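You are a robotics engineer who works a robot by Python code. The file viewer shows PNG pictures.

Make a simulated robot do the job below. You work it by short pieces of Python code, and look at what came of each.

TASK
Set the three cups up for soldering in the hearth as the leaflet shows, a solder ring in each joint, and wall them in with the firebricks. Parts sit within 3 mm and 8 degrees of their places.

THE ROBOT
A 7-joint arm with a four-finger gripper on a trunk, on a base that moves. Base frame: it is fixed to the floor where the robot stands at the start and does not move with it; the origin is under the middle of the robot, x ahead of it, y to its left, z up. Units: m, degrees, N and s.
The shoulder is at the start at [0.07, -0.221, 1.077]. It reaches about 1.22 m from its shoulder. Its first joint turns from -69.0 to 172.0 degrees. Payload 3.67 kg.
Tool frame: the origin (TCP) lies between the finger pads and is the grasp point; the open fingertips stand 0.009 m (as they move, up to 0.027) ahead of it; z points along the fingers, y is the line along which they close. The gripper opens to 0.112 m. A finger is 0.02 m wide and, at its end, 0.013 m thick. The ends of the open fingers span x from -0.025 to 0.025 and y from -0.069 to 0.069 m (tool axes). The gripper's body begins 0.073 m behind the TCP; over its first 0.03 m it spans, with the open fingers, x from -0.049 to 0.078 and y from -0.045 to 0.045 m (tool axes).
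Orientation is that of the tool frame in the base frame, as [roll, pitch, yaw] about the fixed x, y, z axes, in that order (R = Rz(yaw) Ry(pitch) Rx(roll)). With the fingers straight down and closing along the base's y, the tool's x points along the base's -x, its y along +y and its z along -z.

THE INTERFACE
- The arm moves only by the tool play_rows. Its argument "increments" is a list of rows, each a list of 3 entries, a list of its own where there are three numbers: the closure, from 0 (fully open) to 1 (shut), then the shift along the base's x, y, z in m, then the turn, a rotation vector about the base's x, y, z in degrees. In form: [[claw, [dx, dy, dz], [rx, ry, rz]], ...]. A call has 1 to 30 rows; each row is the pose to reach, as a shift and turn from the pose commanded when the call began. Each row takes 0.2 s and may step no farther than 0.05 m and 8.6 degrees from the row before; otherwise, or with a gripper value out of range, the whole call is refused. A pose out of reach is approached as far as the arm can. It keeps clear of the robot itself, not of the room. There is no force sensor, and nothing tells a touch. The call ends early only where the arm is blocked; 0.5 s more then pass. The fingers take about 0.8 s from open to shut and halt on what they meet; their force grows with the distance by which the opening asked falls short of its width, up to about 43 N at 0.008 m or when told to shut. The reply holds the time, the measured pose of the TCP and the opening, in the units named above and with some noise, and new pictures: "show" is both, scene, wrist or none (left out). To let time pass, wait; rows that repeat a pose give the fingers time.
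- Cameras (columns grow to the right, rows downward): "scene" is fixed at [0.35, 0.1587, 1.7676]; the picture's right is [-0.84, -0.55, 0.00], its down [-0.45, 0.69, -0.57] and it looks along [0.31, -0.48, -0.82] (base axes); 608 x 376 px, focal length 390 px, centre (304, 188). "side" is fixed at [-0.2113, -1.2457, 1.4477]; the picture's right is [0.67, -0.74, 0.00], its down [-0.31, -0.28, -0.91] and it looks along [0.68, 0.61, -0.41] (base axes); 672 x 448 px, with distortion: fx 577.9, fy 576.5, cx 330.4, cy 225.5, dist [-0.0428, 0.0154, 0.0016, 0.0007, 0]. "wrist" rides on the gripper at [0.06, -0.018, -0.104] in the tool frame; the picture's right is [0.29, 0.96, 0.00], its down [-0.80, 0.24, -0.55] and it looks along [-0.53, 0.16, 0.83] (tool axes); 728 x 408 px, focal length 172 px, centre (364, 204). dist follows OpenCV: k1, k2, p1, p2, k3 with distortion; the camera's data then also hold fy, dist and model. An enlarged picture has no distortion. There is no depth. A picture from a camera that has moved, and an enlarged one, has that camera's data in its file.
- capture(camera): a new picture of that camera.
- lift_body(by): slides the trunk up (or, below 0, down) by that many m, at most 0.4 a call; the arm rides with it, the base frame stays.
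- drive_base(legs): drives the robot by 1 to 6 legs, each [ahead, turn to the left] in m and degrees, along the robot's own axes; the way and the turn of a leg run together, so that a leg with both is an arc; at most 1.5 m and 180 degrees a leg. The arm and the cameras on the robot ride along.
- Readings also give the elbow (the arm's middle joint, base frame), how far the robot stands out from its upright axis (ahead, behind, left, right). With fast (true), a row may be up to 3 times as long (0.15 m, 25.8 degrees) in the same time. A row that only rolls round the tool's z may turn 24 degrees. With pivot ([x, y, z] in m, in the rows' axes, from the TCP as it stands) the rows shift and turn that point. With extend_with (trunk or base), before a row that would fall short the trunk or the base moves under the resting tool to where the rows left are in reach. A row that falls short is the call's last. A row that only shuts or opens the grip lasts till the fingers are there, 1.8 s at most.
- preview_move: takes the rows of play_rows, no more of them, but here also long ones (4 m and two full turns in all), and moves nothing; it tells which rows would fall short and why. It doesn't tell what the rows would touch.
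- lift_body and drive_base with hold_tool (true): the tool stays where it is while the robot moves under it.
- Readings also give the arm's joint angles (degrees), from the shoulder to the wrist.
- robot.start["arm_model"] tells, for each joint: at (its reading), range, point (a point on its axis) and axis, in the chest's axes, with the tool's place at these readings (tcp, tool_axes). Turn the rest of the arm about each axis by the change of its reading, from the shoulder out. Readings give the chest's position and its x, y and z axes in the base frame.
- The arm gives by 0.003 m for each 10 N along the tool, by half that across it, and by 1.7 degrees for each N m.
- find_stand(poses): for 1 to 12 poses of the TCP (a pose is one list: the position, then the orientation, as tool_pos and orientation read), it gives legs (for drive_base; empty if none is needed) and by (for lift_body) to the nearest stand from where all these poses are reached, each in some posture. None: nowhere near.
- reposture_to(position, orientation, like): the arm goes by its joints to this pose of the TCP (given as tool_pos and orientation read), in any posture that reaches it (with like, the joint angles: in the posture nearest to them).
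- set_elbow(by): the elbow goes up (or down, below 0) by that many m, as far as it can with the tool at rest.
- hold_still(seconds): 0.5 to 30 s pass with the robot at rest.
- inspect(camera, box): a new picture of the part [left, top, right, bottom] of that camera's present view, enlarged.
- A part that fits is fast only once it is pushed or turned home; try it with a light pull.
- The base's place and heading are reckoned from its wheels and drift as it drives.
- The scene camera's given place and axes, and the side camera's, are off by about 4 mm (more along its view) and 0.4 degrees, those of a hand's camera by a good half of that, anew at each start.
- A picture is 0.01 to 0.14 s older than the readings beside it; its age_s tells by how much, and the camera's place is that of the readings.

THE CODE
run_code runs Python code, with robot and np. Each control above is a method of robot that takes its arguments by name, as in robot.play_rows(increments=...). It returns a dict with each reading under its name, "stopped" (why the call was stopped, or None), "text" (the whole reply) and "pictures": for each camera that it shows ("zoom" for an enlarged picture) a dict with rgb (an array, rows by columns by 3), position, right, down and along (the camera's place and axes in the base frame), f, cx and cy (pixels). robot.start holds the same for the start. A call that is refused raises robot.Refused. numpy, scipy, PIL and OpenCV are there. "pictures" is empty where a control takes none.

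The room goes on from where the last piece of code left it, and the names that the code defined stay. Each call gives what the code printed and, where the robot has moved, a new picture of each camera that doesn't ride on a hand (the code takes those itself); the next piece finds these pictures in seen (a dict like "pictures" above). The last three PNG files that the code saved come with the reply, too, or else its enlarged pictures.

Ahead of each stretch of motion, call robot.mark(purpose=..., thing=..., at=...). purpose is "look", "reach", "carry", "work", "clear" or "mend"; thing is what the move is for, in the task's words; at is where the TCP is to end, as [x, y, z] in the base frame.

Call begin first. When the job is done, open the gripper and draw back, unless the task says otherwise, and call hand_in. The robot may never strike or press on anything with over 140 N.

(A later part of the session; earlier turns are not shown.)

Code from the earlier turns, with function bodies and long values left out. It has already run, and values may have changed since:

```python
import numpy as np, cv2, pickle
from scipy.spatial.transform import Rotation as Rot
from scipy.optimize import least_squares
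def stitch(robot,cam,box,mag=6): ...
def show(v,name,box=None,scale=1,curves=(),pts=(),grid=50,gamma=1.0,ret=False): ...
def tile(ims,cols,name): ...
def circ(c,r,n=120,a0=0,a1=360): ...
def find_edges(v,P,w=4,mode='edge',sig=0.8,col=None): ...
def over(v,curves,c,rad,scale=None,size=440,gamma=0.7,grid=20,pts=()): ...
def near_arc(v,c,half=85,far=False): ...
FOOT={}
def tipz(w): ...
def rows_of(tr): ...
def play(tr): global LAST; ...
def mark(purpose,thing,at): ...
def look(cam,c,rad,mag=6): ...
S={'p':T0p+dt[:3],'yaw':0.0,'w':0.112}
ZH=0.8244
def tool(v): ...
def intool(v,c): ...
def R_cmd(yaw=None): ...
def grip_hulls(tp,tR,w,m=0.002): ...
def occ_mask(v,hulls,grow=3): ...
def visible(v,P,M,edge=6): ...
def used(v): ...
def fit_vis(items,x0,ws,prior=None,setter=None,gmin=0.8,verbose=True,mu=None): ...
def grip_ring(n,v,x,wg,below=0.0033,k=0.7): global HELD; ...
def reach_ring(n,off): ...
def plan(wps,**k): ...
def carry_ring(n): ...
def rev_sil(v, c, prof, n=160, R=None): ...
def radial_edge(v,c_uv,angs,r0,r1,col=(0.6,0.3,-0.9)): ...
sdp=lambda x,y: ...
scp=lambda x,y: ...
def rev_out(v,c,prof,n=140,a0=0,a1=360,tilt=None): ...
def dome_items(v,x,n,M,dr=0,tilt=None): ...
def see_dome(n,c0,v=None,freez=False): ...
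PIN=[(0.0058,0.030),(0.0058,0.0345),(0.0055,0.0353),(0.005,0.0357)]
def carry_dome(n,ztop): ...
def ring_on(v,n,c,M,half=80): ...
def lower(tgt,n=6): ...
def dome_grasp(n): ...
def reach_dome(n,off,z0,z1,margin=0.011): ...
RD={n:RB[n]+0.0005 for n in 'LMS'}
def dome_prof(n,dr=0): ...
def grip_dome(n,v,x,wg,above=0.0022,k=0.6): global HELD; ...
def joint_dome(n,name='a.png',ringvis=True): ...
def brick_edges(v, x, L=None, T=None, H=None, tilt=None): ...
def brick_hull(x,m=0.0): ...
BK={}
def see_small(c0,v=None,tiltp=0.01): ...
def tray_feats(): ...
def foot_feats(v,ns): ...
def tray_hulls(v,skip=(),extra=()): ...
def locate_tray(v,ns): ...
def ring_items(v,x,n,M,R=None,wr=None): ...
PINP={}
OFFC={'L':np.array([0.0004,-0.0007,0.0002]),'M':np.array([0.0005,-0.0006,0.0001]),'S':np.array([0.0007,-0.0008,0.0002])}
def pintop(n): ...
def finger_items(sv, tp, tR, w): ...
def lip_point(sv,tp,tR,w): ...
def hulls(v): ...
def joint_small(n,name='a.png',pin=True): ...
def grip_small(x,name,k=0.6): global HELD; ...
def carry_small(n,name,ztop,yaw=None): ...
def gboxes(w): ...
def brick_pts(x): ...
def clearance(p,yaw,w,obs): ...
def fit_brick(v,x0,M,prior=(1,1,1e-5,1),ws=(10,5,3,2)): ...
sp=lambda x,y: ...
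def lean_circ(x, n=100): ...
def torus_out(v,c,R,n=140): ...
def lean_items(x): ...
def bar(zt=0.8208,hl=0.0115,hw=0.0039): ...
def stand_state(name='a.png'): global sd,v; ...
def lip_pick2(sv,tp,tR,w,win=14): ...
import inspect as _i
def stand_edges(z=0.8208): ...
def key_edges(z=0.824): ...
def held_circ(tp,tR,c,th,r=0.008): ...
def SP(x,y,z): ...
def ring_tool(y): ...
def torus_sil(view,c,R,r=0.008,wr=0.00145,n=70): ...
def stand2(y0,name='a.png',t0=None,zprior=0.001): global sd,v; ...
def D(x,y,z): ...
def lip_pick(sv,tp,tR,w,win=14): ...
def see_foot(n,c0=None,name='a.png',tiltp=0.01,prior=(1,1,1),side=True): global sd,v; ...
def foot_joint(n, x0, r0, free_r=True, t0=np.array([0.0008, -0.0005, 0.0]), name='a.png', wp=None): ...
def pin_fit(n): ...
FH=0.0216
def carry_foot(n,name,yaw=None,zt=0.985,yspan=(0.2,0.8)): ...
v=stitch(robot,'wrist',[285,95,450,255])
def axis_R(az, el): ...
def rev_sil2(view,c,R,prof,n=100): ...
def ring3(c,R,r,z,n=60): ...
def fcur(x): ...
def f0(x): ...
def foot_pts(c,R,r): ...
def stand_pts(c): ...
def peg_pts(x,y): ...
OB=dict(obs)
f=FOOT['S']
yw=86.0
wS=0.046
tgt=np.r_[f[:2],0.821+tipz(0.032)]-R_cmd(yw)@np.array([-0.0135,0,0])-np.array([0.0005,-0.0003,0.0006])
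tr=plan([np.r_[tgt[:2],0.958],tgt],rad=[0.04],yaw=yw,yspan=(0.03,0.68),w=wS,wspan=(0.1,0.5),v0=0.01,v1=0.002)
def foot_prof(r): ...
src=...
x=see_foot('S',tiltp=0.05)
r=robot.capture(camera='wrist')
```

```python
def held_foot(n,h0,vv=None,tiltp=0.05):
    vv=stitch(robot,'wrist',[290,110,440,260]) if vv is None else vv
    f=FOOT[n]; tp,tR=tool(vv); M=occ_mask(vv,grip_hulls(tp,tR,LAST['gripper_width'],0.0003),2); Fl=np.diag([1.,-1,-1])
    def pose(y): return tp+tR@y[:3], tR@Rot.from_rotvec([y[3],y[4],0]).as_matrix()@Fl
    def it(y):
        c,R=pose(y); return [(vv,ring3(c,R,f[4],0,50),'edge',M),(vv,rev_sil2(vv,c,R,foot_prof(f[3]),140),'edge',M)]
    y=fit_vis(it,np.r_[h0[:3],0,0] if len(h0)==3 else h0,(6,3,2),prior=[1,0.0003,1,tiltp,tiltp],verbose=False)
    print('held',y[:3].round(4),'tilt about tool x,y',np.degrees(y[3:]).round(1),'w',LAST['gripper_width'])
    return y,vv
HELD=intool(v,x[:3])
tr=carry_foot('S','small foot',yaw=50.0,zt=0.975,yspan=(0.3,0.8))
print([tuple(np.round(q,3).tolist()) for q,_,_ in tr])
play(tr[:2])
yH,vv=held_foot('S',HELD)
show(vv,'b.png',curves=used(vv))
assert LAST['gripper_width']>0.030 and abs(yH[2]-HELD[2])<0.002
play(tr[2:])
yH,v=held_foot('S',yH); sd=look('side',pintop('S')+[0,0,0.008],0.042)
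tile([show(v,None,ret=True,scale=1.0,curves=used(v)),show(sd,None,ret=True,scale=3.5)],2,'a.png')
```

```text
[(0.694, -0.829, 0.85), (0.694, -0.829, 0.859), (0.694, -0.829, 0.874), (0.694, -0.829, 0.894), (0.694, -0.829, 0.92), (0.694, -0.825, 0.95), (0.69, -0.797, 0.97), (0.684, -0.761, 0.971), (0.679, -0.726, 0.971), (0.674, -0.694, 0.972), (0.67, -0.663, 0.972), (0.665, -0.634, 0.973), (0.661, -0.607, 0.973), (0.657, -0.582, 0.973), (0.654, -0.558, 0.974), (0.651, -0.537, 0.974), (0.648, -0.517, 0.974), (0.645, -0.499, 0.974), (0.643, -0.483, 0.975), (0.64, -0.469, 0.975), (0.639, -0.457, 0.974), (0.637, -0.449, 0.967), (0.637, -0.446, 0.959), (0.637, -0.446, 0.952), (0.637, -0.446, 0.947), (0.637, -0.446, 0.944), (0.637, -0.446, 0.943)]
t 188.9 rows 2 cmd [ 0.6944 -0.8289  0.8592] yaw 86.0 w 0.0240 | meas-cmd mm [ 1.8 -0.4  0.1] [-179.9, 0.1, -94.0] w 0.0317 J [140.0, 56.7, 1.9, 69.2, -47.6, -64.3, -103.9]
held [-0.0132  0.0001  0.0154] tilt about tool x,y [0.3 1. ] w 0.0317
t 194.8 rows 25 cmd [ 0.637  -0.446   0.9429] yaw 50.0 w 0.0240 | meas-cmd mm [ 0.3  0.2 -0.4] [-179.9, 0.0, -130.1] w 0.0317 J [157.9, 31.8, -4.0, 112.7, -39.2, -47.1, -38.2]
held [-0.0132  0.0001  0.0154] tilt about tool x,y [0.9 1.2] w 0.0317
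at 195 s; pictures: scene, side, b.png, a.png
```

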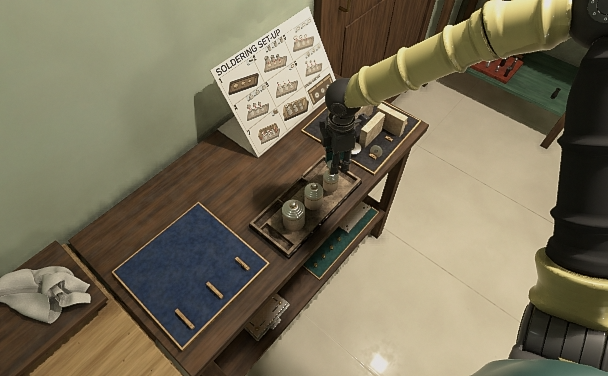

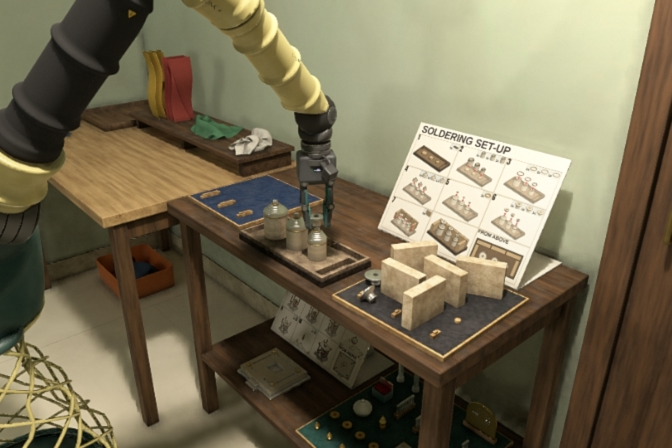

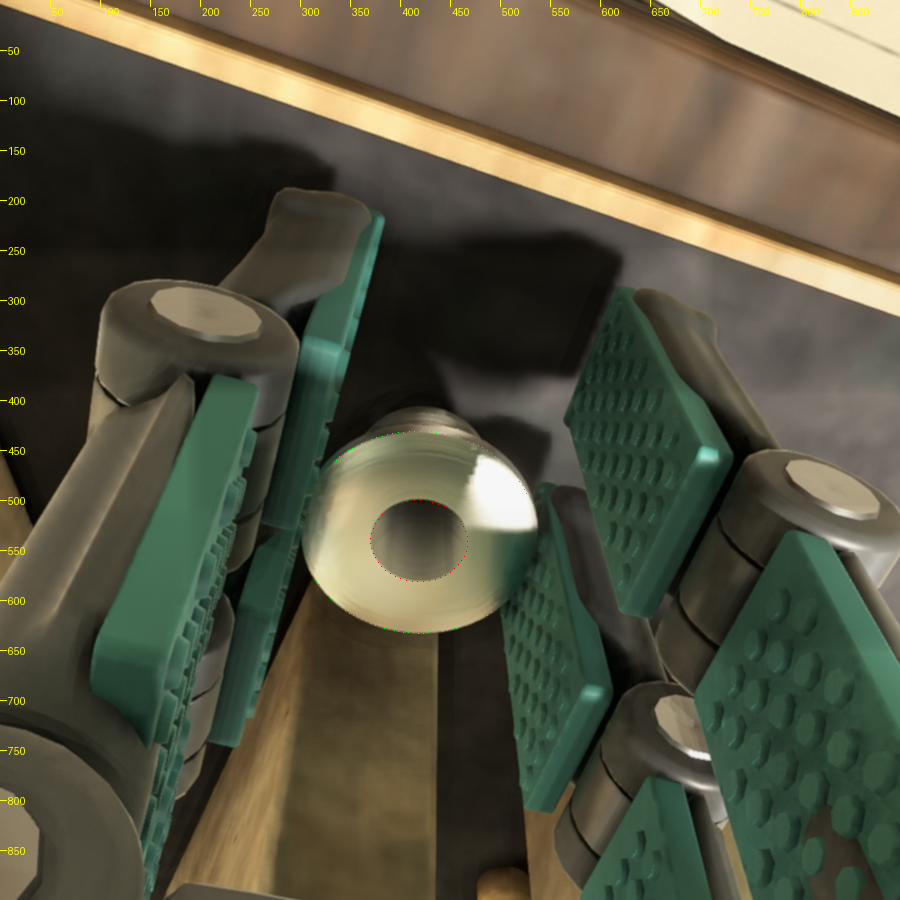

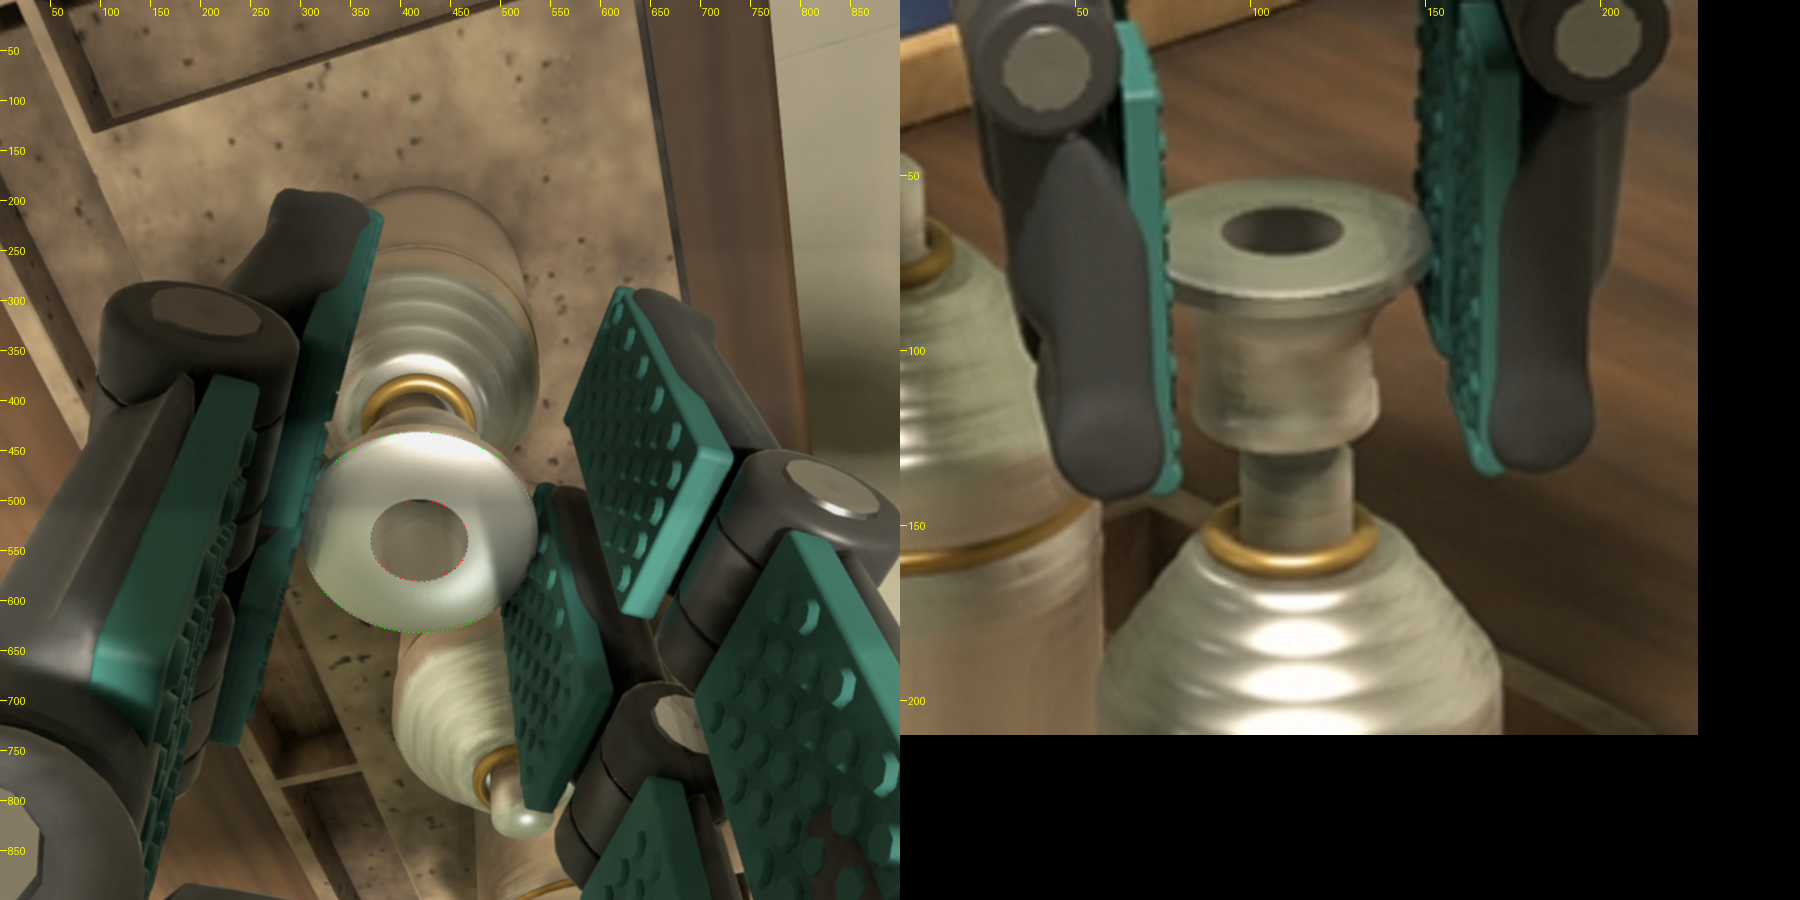

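```python
STEM=[(0.0094,-0.012),(0.0094,-0.017),(0.0100,-0.0185),(0.0100,-0.0208),(0.0095,-0.0216)]
def joint_foot(n,yH,name='a.png',new=True):
    global v,sd
    f=FOOT[n]; w=LAST['gripper_width']; cb=PINP[n]; Fl=np.diag([1.,-1,-1])
    if new: v=stitch(robot,'wrist',[290,110,440,260]); sd=look('side',pintop(n)+[0,0,0.004],0.046)
    v.extra=np.zeros(6); tp,tR=tool(v); tb=S['p']+OFFC[n]-tp
    def st(x): v.extra=np.r_[v.R0@(tb+x[:3]),0,0,0]; return tool(v)
    def pose(x):
        tp,tR=st(x); return tp+tR@x[3:6], tR@Rot.from_rotvec([x[6],x[7],0]).as_matrix()@Fl
    x=np.r_[0,0,0,yH]; x0=x.copy()
    for it_,wn in enumerate((7,5,3,2)):
        c,R=pose(x); tp,tR=tool(v); gh=grip_hulls(tp,tR,w,0.0003)
        fl=np.concatenate([ring3(c,R,f[3]+0.0003,z,40) for z in (0.0003,-0.0023)]+[ring3(c,R,0.011,-0.006,20)]); stem=np.concatenate([ring3(c,R,0.0104,z,30) for z in (-0.005,-0.0218)])
        Mg=occ_mask(v,gh,2); Mf=Mg|occ_mask(v,[fl,stem],2); Sg=occ_mask(sd,gh,2); Sf=Sg|occ_mask(sd,[fl],3)
        def cs(x):
            c,R=pose(x)
            return [(v,ring3(c,R,f[4],0,50),Mg),(v,rev_sil2(v,c,R,foot_prof(f[3]),140),Mg),(v,rev_out(v,cb,dome_prof(n),140),Mf),(v,circ(cb+[0,0,-0.0005],RD[n]+0.0002,120,*near_arc(v,cb,70)) if False else rev_out(v,cb-[0,0,0.0],dome_prof(n),8)[:3],Mf),
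                    (sd,ring3(c,R,f[4],0,40),Sg),(sd,rev_sil2(sd,c,R,foot_prof(f[3]),100),Sg),(sd,rev_sil2(sd,c,R,STEM,90),Sf)]
        C_=cs(x); E=[find_edges(a,b,wn,'edge',sig=1.0) for a,b,_ in C_]; OK=[(e[2]>0.6)&visible(a,b,m) for e,(a,b,m) in zip(E,C_)]; OK[3][:]=False
        def fr(x):
            r=np.concatenate([((a.proj(b)-e[0])*e[1]).sum(1)[ok] for (a,b,_),e,ok in zip(cs(x),E,OK)])
            return np.r_[np.sign(r)*np.sqrt(np.log1p((r/0.7)**2))*0.7,x[:3]/0.002,(x[3:6]-x0[3:6])/0.001,x[6:]/0.04]
        x=least_squares(fr,x,x_scale=[.001]*6+[.02]*2).x
    C_=cs(x); c,R=pose(x); tp,tR=tool(v); bot=c-R[:,2]*FH
    print('pin top - stem end mm',((pintop(n)-bot)*1000).round(2),'pin axis - flange',((pintop(n)-c)[:2]*1000).round(2),'tilt',np.degrees(R[:2,2]).round(1),'held',x[3:6].round(4),'tool-cmd',((tp-S['p'])*1000).round(1),[int(o.sum()) for o in OK])
    tile([over(v,[b[ok] for (a,b,_),ok in zip(C_[:3],OK[:3])]+[circ(cb+[0,0,0.0255],0.008,40)],pintop(n)-[0,0,0.004],0.04,size=800,gamma=0.7),show(sd,None,ret=True,scale=3.3,gamma=0.8,curves=[b[ok] for (a,b,_),ok in zip(C_[4:],OK[4:])]+[rev_out(sd,cb,[(0.0058,0.024)]+PIN,60),rev_out(sd,cb,dome_prof(n),140)])],2,name)
    return x[3:],bot,R
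yH,bot,Rf_=joint_foot('S',yH)
```

```text
pin top - stem end mm [ 1.79  0.68 -3.99] pin axis - flange [ 1.5  -0.16] tilt [0.8 2.2] held [-0.0128  0.      0.0147] tool-cmd [-0.7  0.6  0.8] [50, 88, 55, 0, 40, 48, 54]
at 195 s; pictures: a.png
```

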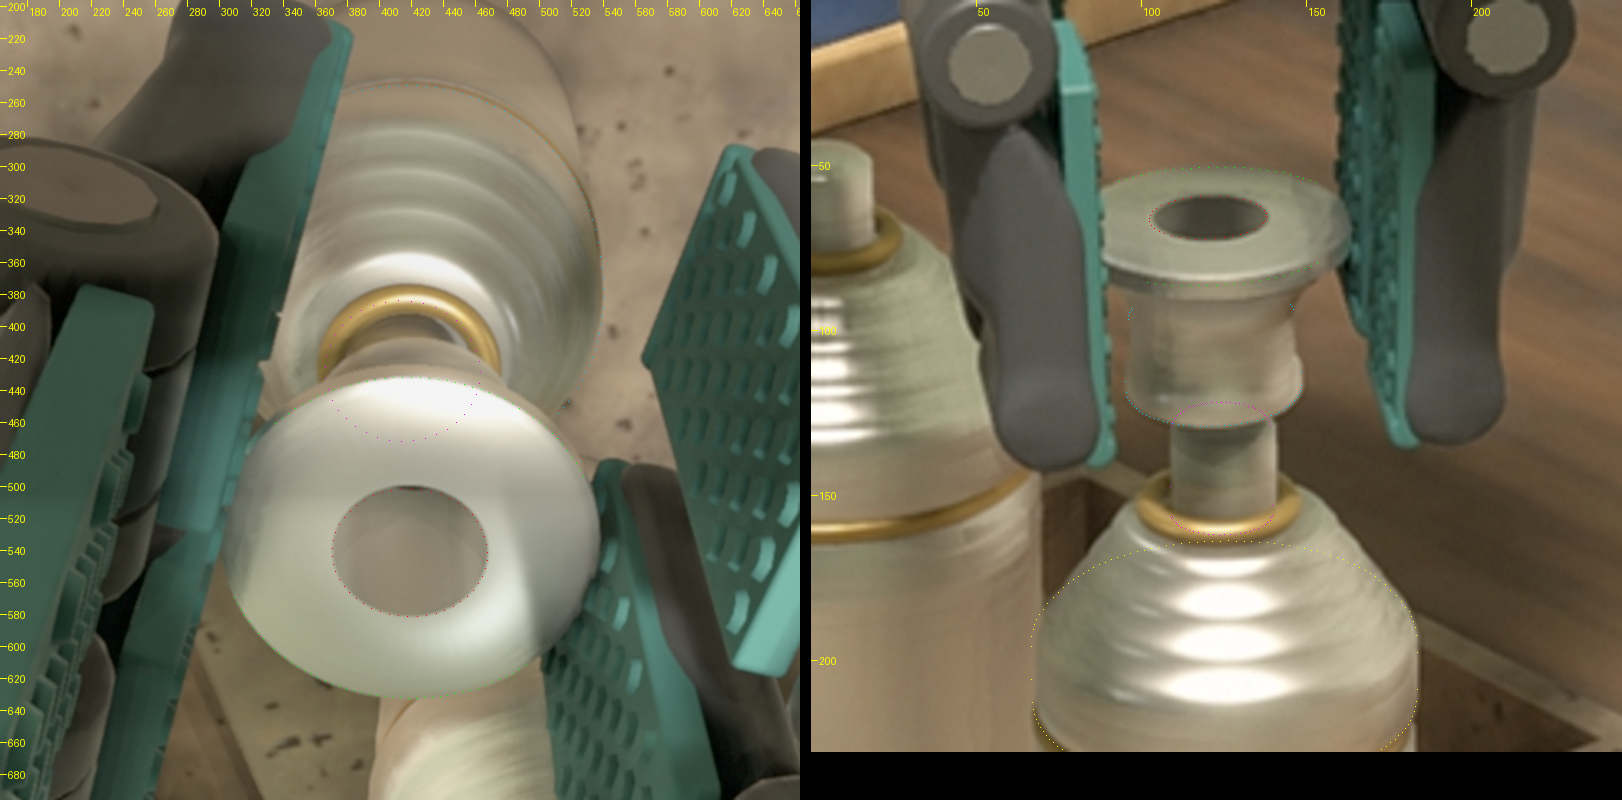

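```python
def foot_prof(r): return [(r-0.0002,0),(r,-0.0003),(r,-0.0022),(r-0.0003,-0.0025)]
tgt=S['p']+np.array([0.0014,0.0003,-0.0033])
mark('carry','small foot',tgt-[0,0,0.009])
lower(tgt,3)
yH,bot,Rf_=joint_foot('S',yH)
```

```text
t 195.7 rows 3 cmd [ 0.6384 -0.4457  0.9396] yaw 50.0 w 0.0240 | meas-cmd mm [ 1.4 -1.4  0.2] [-179.9, 0.0, -130.1] w 0.0317 J [157.5, 31.8, -3.9, 112.5, -39.3, -46.9, -38.2]
pin top - stem end mm [-0.16  1.01 -1.61] pin axis - flange [-0.28  0.15] tilt [0.3 2.3] held [-0.0134  0.0002  0.0154] tool-cmd [-0.6 -0.5  2.4] [40, 89, 59, 0, 40, 35, 55]
at 196 s; pictures: scene, side, a.png
```

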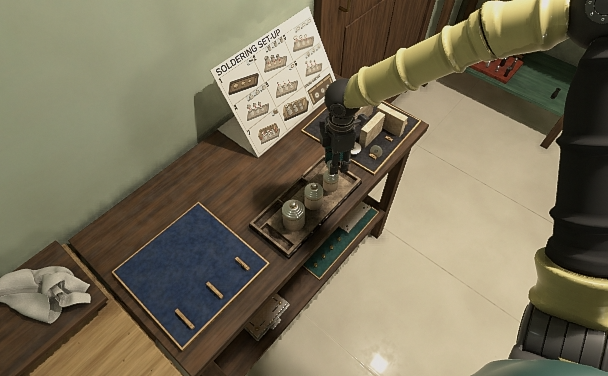

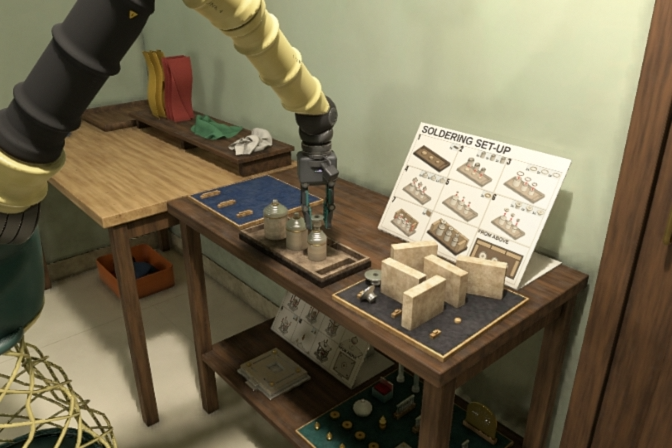

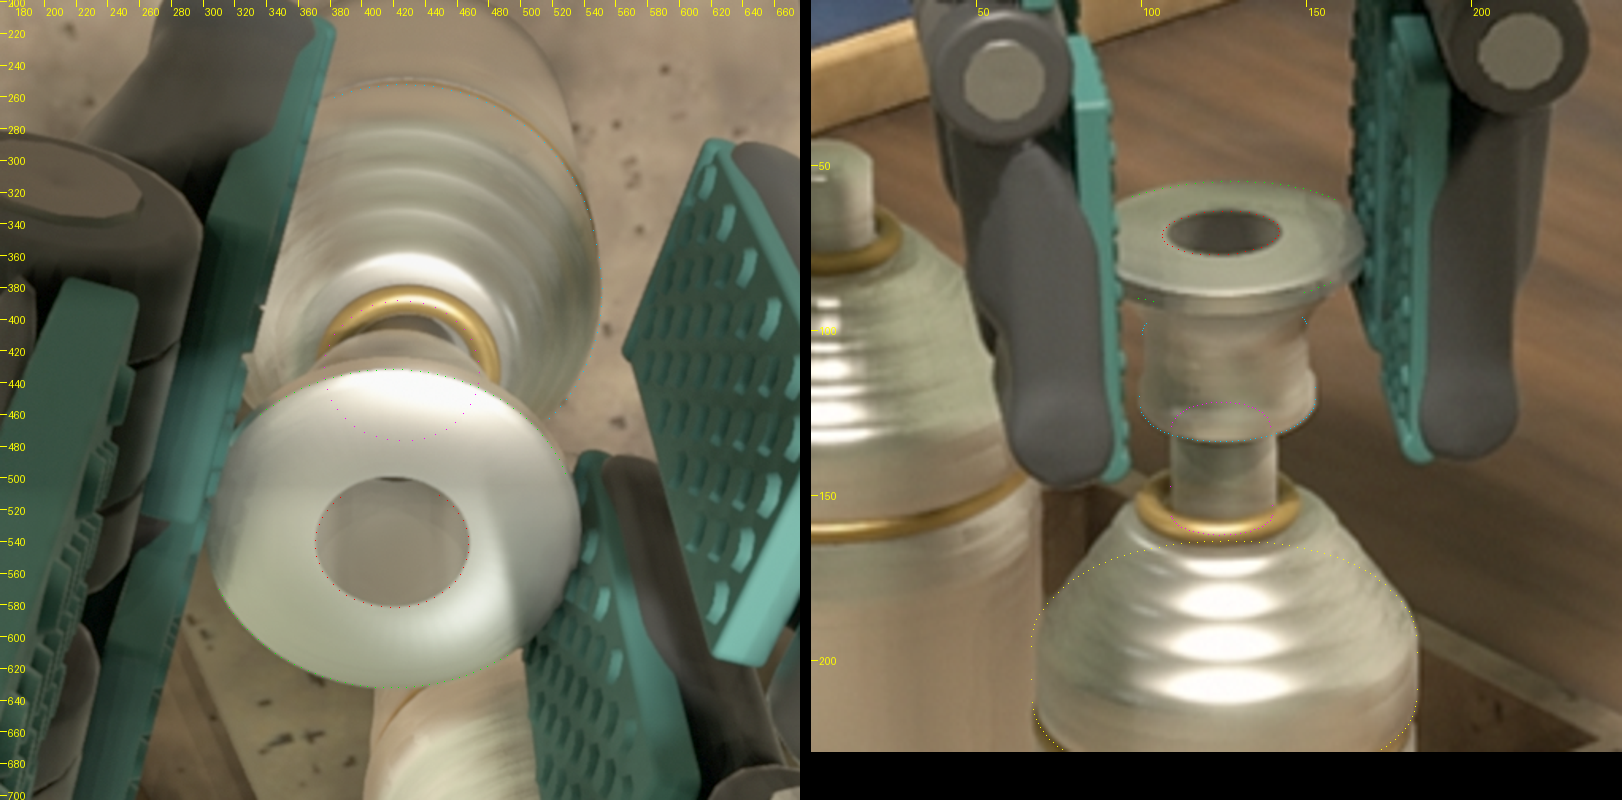

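```python
tgt=S['p']+np.array([0.0,0.0005,-0.0088])
mark('carry','small foot',tgt)
lower(tgt,7)
yH,bot,Rf_=joint_foot('S',yH)
```

```text
t 197.4 rows 7 cmd [ 0.6384 -0.4452  0.9308] yaw 50.0 w 0.0240 | meas-cmd mm [ 1.4 -0.4  1.5] [-179.9, 0.0, -130.1] w 0.0317 J [156.6, 31.7, -4.0, 112.7, -39.5, -45.9, -37.9]
pin top - stem end mm [-0.33  0.16  7.18] pin axis - flange [-0.33 -0.93] tilt [-0.   2.9] held [-0.0133  0.0002  0.0153] tool-cmd [-0.5  0.2  2.3] [39, 89, 57, 0, 36, 46, 55]
at 197 s; pictures: scene, side, a.png
```

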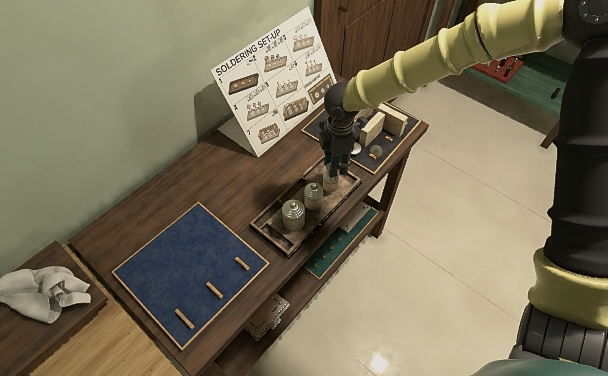

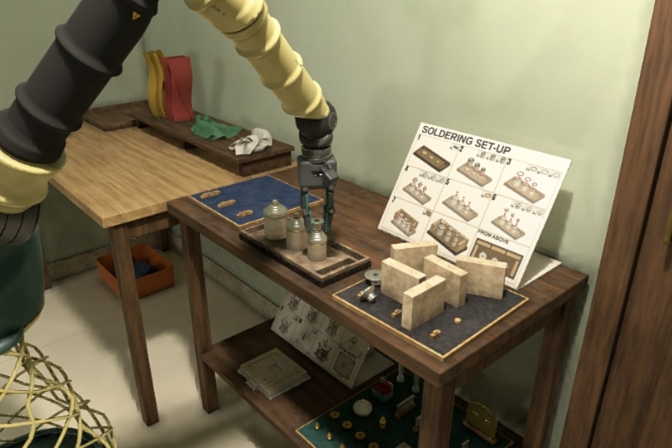

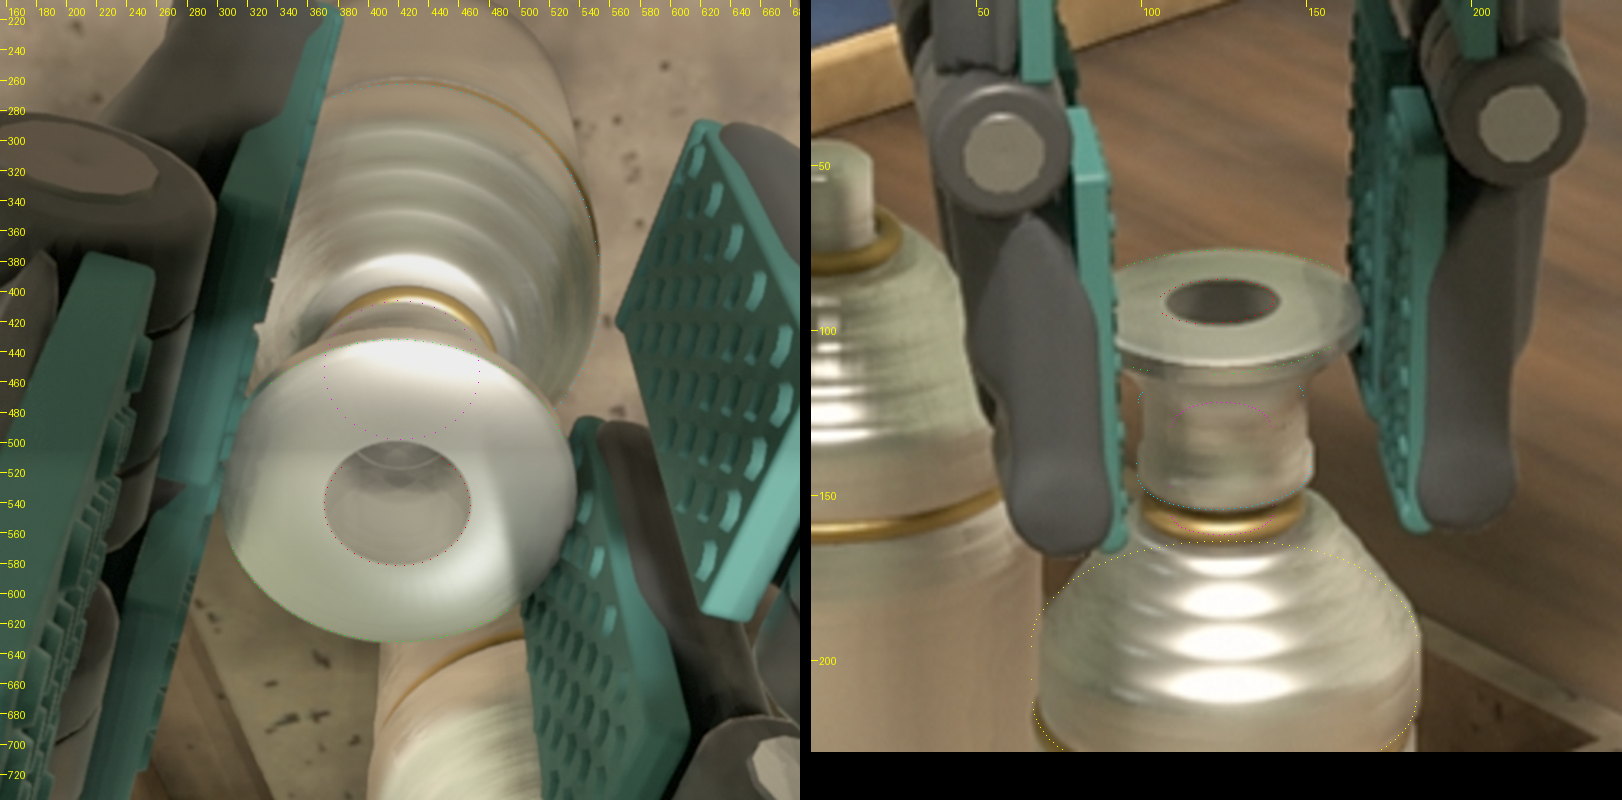

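```python
mark('clear','small foot',S['p']+[0,0,0.03])
p1=S['p']-[0,0,0.0011]
play([(p1,S['yaw'],0.024),(p1,S['yaw'],0.042)])
sd=look('side',pintop('S')+[0,0,0.004],0.046); show(sd,'a.png',scale=3.3)
def cup_pts(n,foot=True):
    cb=PINP[n]; P=[circ(np.r_[cb[:2],z],RD[n],60) for z in np.arange(ZH,cb[2]+0.009,0.004)]+[circ(cb+[0,0,z],r,50) for r,z in ((RD[n]*0.8,0.016),(0.012,0.024),(0.0058,0.03),(0.0058,0.0357))]
    if foot: P.append(foot_pts(cb+[0,0,0.024+0.0029+FH],np.eye(3),FOOT[n][3]))
    return np.concatenate(P)
OB.pop('fS'); OB.update(cS=cup_pts('S'),cM=cup_pts('M',False),cL=cup_pts('L',False))
f=FOOT['L']; yw=113.0; wL=0.057
gL=np.r_[f[:2],0.821+tipz(0.048)]-R_cmd(yw)@np.array([0.015,0,0])-np.array([0.0003,-0.0003,0.001])
tgt=gL+[0,0,0.015]
tr=plan([np.r_[S['p'][:2],0.968],np.r_[tgt[:2],0.955],tgt],rad=[0.016,0.025],yaw=yw,yspan=(0.16,0.68),w=wL,wspan=(0.2,0.55),v0=0.008,v1=0.002)
def chk(tr,ob=None,skip=()):
    ob=OB if ob is None else ob
    for q,y_,w_ in tr:
        cl=clearance(q,y_,w_,{k:ob[k] for k in ob if k not in skip}); ks=sorted(cl,key=cl.get)[:2]; print(q.round(4),round(y_,1),round(w_,4),[(k,cl[k]) for k in ks])
chk(tr)
print(robot.preview_move(increments=rows_of(tr))['text'][:500])
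```

```text
t 198.5 rows 2 cmd [ 0.6384 -0.4452  0.9297] yaw 50.0 w 0.0420 | meas-cmd mm [ 0.1 -0.4  2.6] [-180.0, 0.0, -130.1] w 0.0425 J [156.6, 31.8, -4.0, 112.6, -39.5, -45.9, -38.0]
[ 0.6384 -0.4452  0.9341] 50.0 0.042 [('cS', 4.7), ('cM', 34.3)]
[ 0.6384 -0.4452  0.9463] 50.0 0.042 [('cS', 6.1), ('cM', 41.6)]
[ 0.6389 -0.4505  0.9646] 50.0 0.042 [('cS', 22.2), ('cM', 56.5)]
[ 0.6413 -0.4758  0.9651] 54.4 0.042 [('cS', 22.7), ('cM', 75.2)]
[ 0.6428 -0.4918  0.9636] 62.3 0.042 [('cS', 23.5), ('cM', 89.2)]
[ 0.644  -0.5044  0.9624] 70.2 0.0483 [('cS', 31.8), ('A', 83.8)]
[ 0.6451 -0.5157  0.9613] 78.2 0.0483 [('cS', 42.8), ('A', 75.8)]
[ 0.6461 -0.5268  0.9603] 86.1 0.057 [('cS', 56.8), ('A', 67.7)]
[ 0.6472 -0.5382  0.9592] 94.0 0.057 [('A', 62.0), ('cS', 67.0)]
[ 0.6484 -0.5511  0.958 ] 101.9 0.057 [('A', 56.2), ('B', 65.7)]
[ 0.65   -0.5678  0.955 ] 109.7 0.057 [('A', 47.9), ('B', 49.9)]
[ 0.6512 -0.5805  0.942 ] 113.0 0.057 [('B', 31.7), ('A', 32.0)]
[ 0.6514 -0.5824  0.9253] 113.0 0.057 [('B', 16.4), ('A', 17.2)]
[ 0.6514 -0.5824  0.9104] 113.0 0.057 [('B', 10.6), ('A', 12.0)]
[ 0.6514 -0.5824  0.8974] 113.0 0.057 [('B', 10.6), ('A', 12.0)]
[ 0.6514 -0.5824  0.8864] 113.0 0.057 [('B', 10.6), ('A', 12.0)]
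[ 0.6514 -0.5824  0.8774] 113.0 0.057 [('B', 10.6), ('A', 11.2)]
[ 0.6514 -0.5824  0.8703] 113.0 0.057 [('B', 8.6), ('A', 9.1)]
[ 0.6514 -0.5824  0.8652] 113.0 0.057 [('fL', 7.6), ('B', 8.6)]
[ 0.6514 -0.5824  0.8621] 113.0 0.057 [('fL', 5.3), ('B', 8.6)]
[ 0.6514 -0.5824  0.8608] 113.0 0.057 [('fL', 4.7), ('B', 8.6)]
every row is in reach
at 199 s; pictures: scene, side, a.png
```

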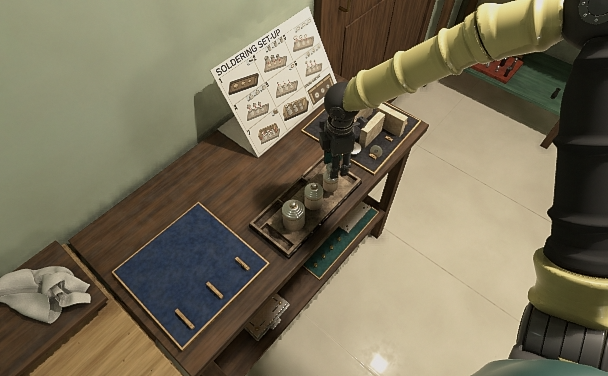

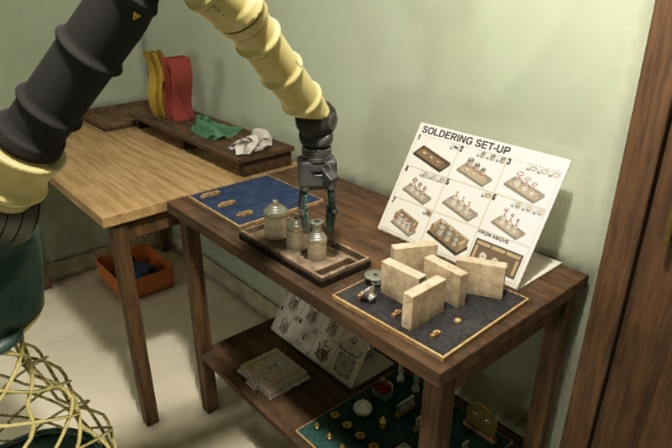

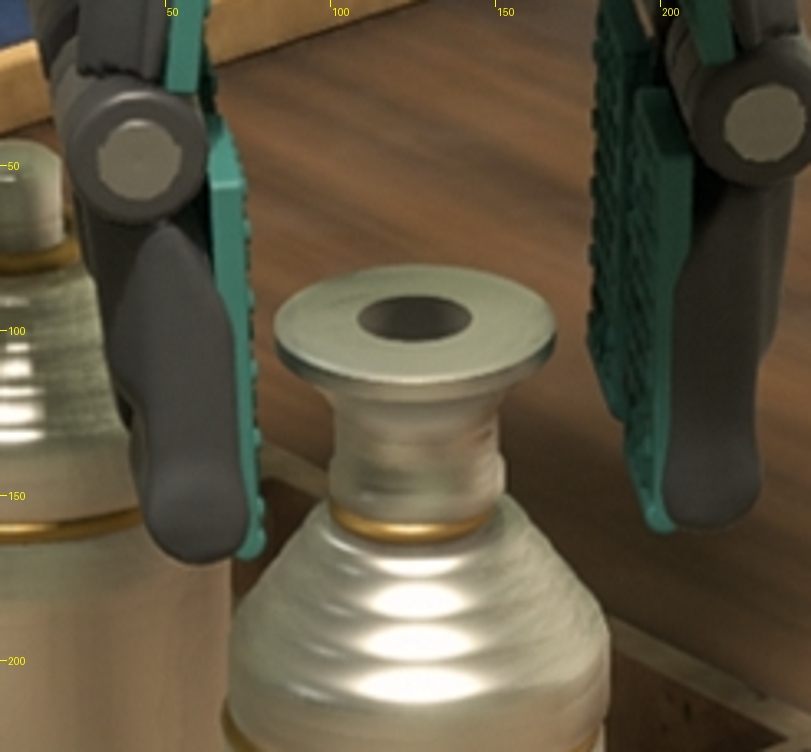

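```python
mark('reach','large foot',gL)
play(tr)
x=see_foot('L')
vw=stitch(robot,'wrist',[200,40,520,300]); tp,tR=tool(vw); vw.extra=np.r_[vw.R0@(FOOT['L'][:3]-x[:3]),0,0,0]
show(vw,'b.png',scale=0.8,curves=[e for k in 'AB' for _,e in brick_edges(vw,BK[k])])
```

```text
t 203.1 rows 21 cmd [ 0.6514 -0.5824  0.8608] yaw 113.0 w 0.0570 | meas-cmd mm [ 0.6 -0.7  0.1] [180.0, 0.0, -66.7] w 0.0564 J [152.5, 53.2, 0.5, 102.3, -59.4, -56.1, -101.0]
fit [ 0.6579 -0.5989  0.8343 -0.01   -0.0131] mad 0.23 n 189
foot top in tool [0.0157 0.0003 0.0277] tilt [-0.6 -0.8] tips below top -0.0027 tool-cmd [0.2 0.3 0.9] chest [-0.0002, -0.0008, 1.0768]
at 203 s; pictures: scene, side, a.png, b.png
```

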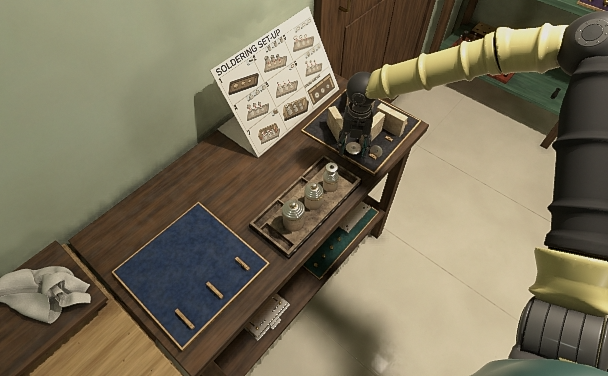

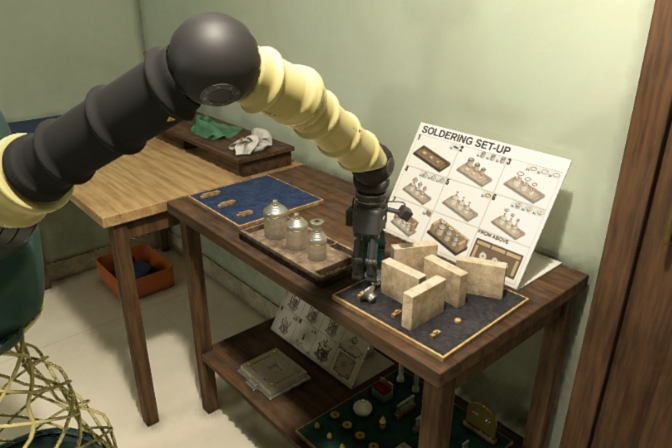

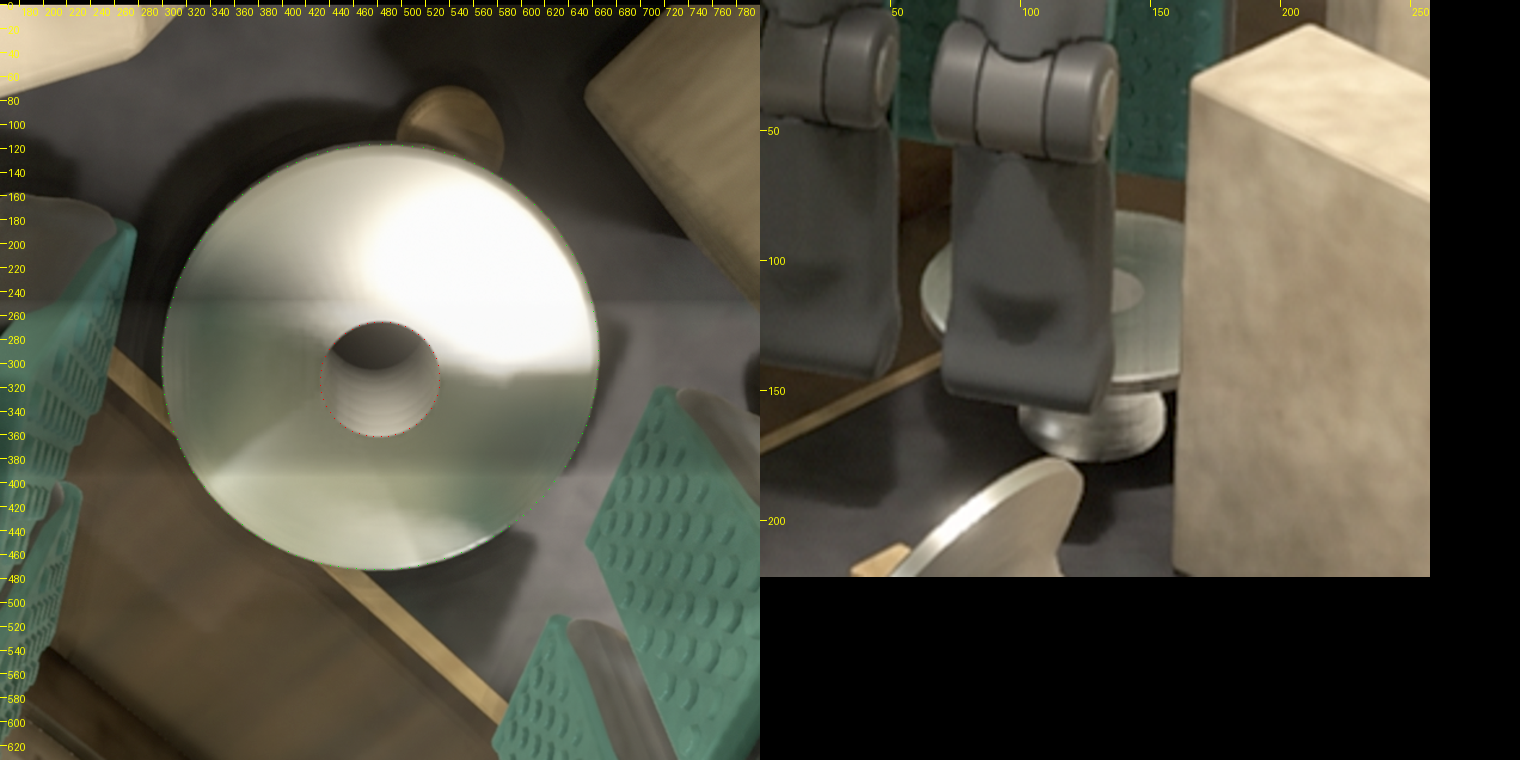

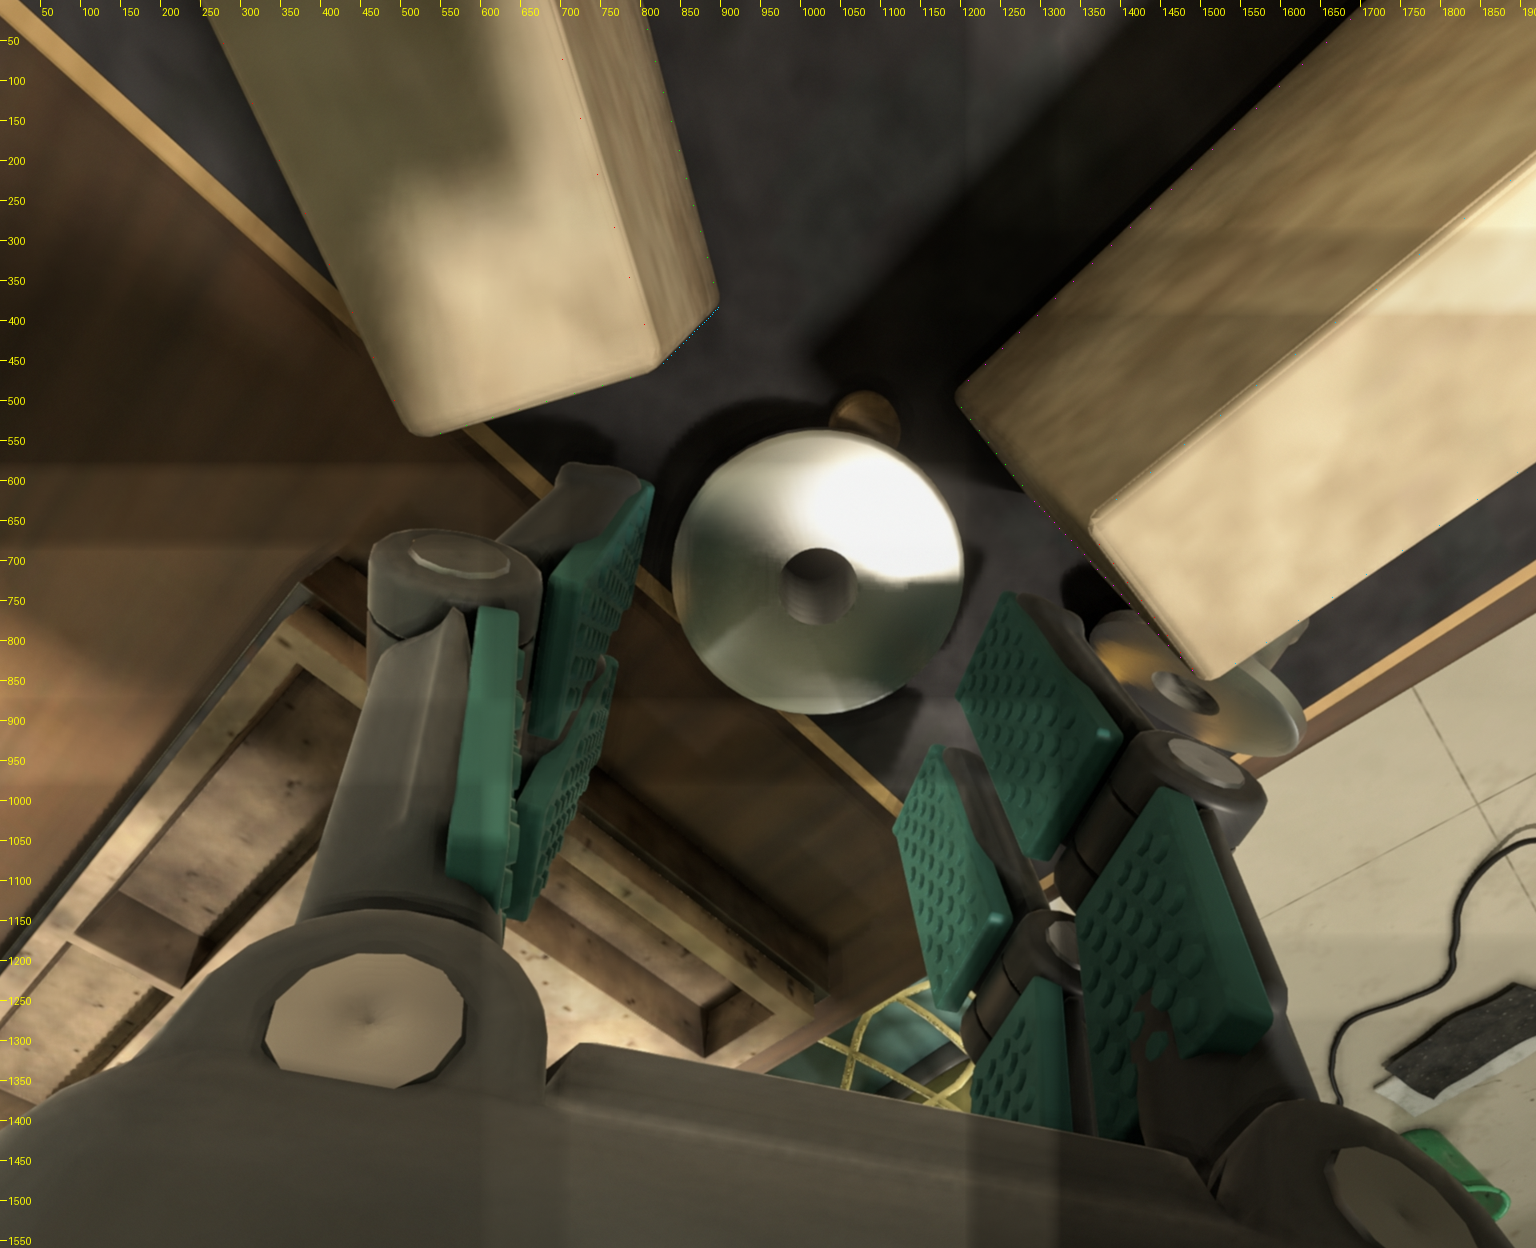

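```python
e=intool(v,x[:3])-np.array([0.015,0,0.0132]); tgt=S['p']+R_cmd()@(e*np.array([0.6,0.6,1.0])); print(tgt,gL)
mark('reach','large foot',tgt)
p0=S['p'].copy()
play([(p0+(tgt-p0)*a,S['yaw'],S['w']) for a in (0.2,0.6,0.9)]+[(tgt,S['yaw'],0.054),(tgt,S['yaw'],0.040)])
yH,v=held_foot('L',np.array([0.015,0,0.0135]))
show(v,'a.png',curves=used(v))
```

```text
[ 0.6514 -0.5828  0.8463] [ 0.6514 -0.5824  0.8458]
t 204.9 rows 5 cmd [ 0.6514 -0.5828  0.8463] yaw 113.0 w 0.0400 | meas-cmd mm [-0.  -0.7  0.6] [-179.9, -0.1, -66.6] w 0.0475 J [151.3, 53.3, 0.3, 102.4, -60.0, -54.5, -100.7]
held [0.0148 0.     0.0134] tilt about tool x,y [0.1 1. ] w 0.0475
at 205 s; pictures: scene, side, a.png
```

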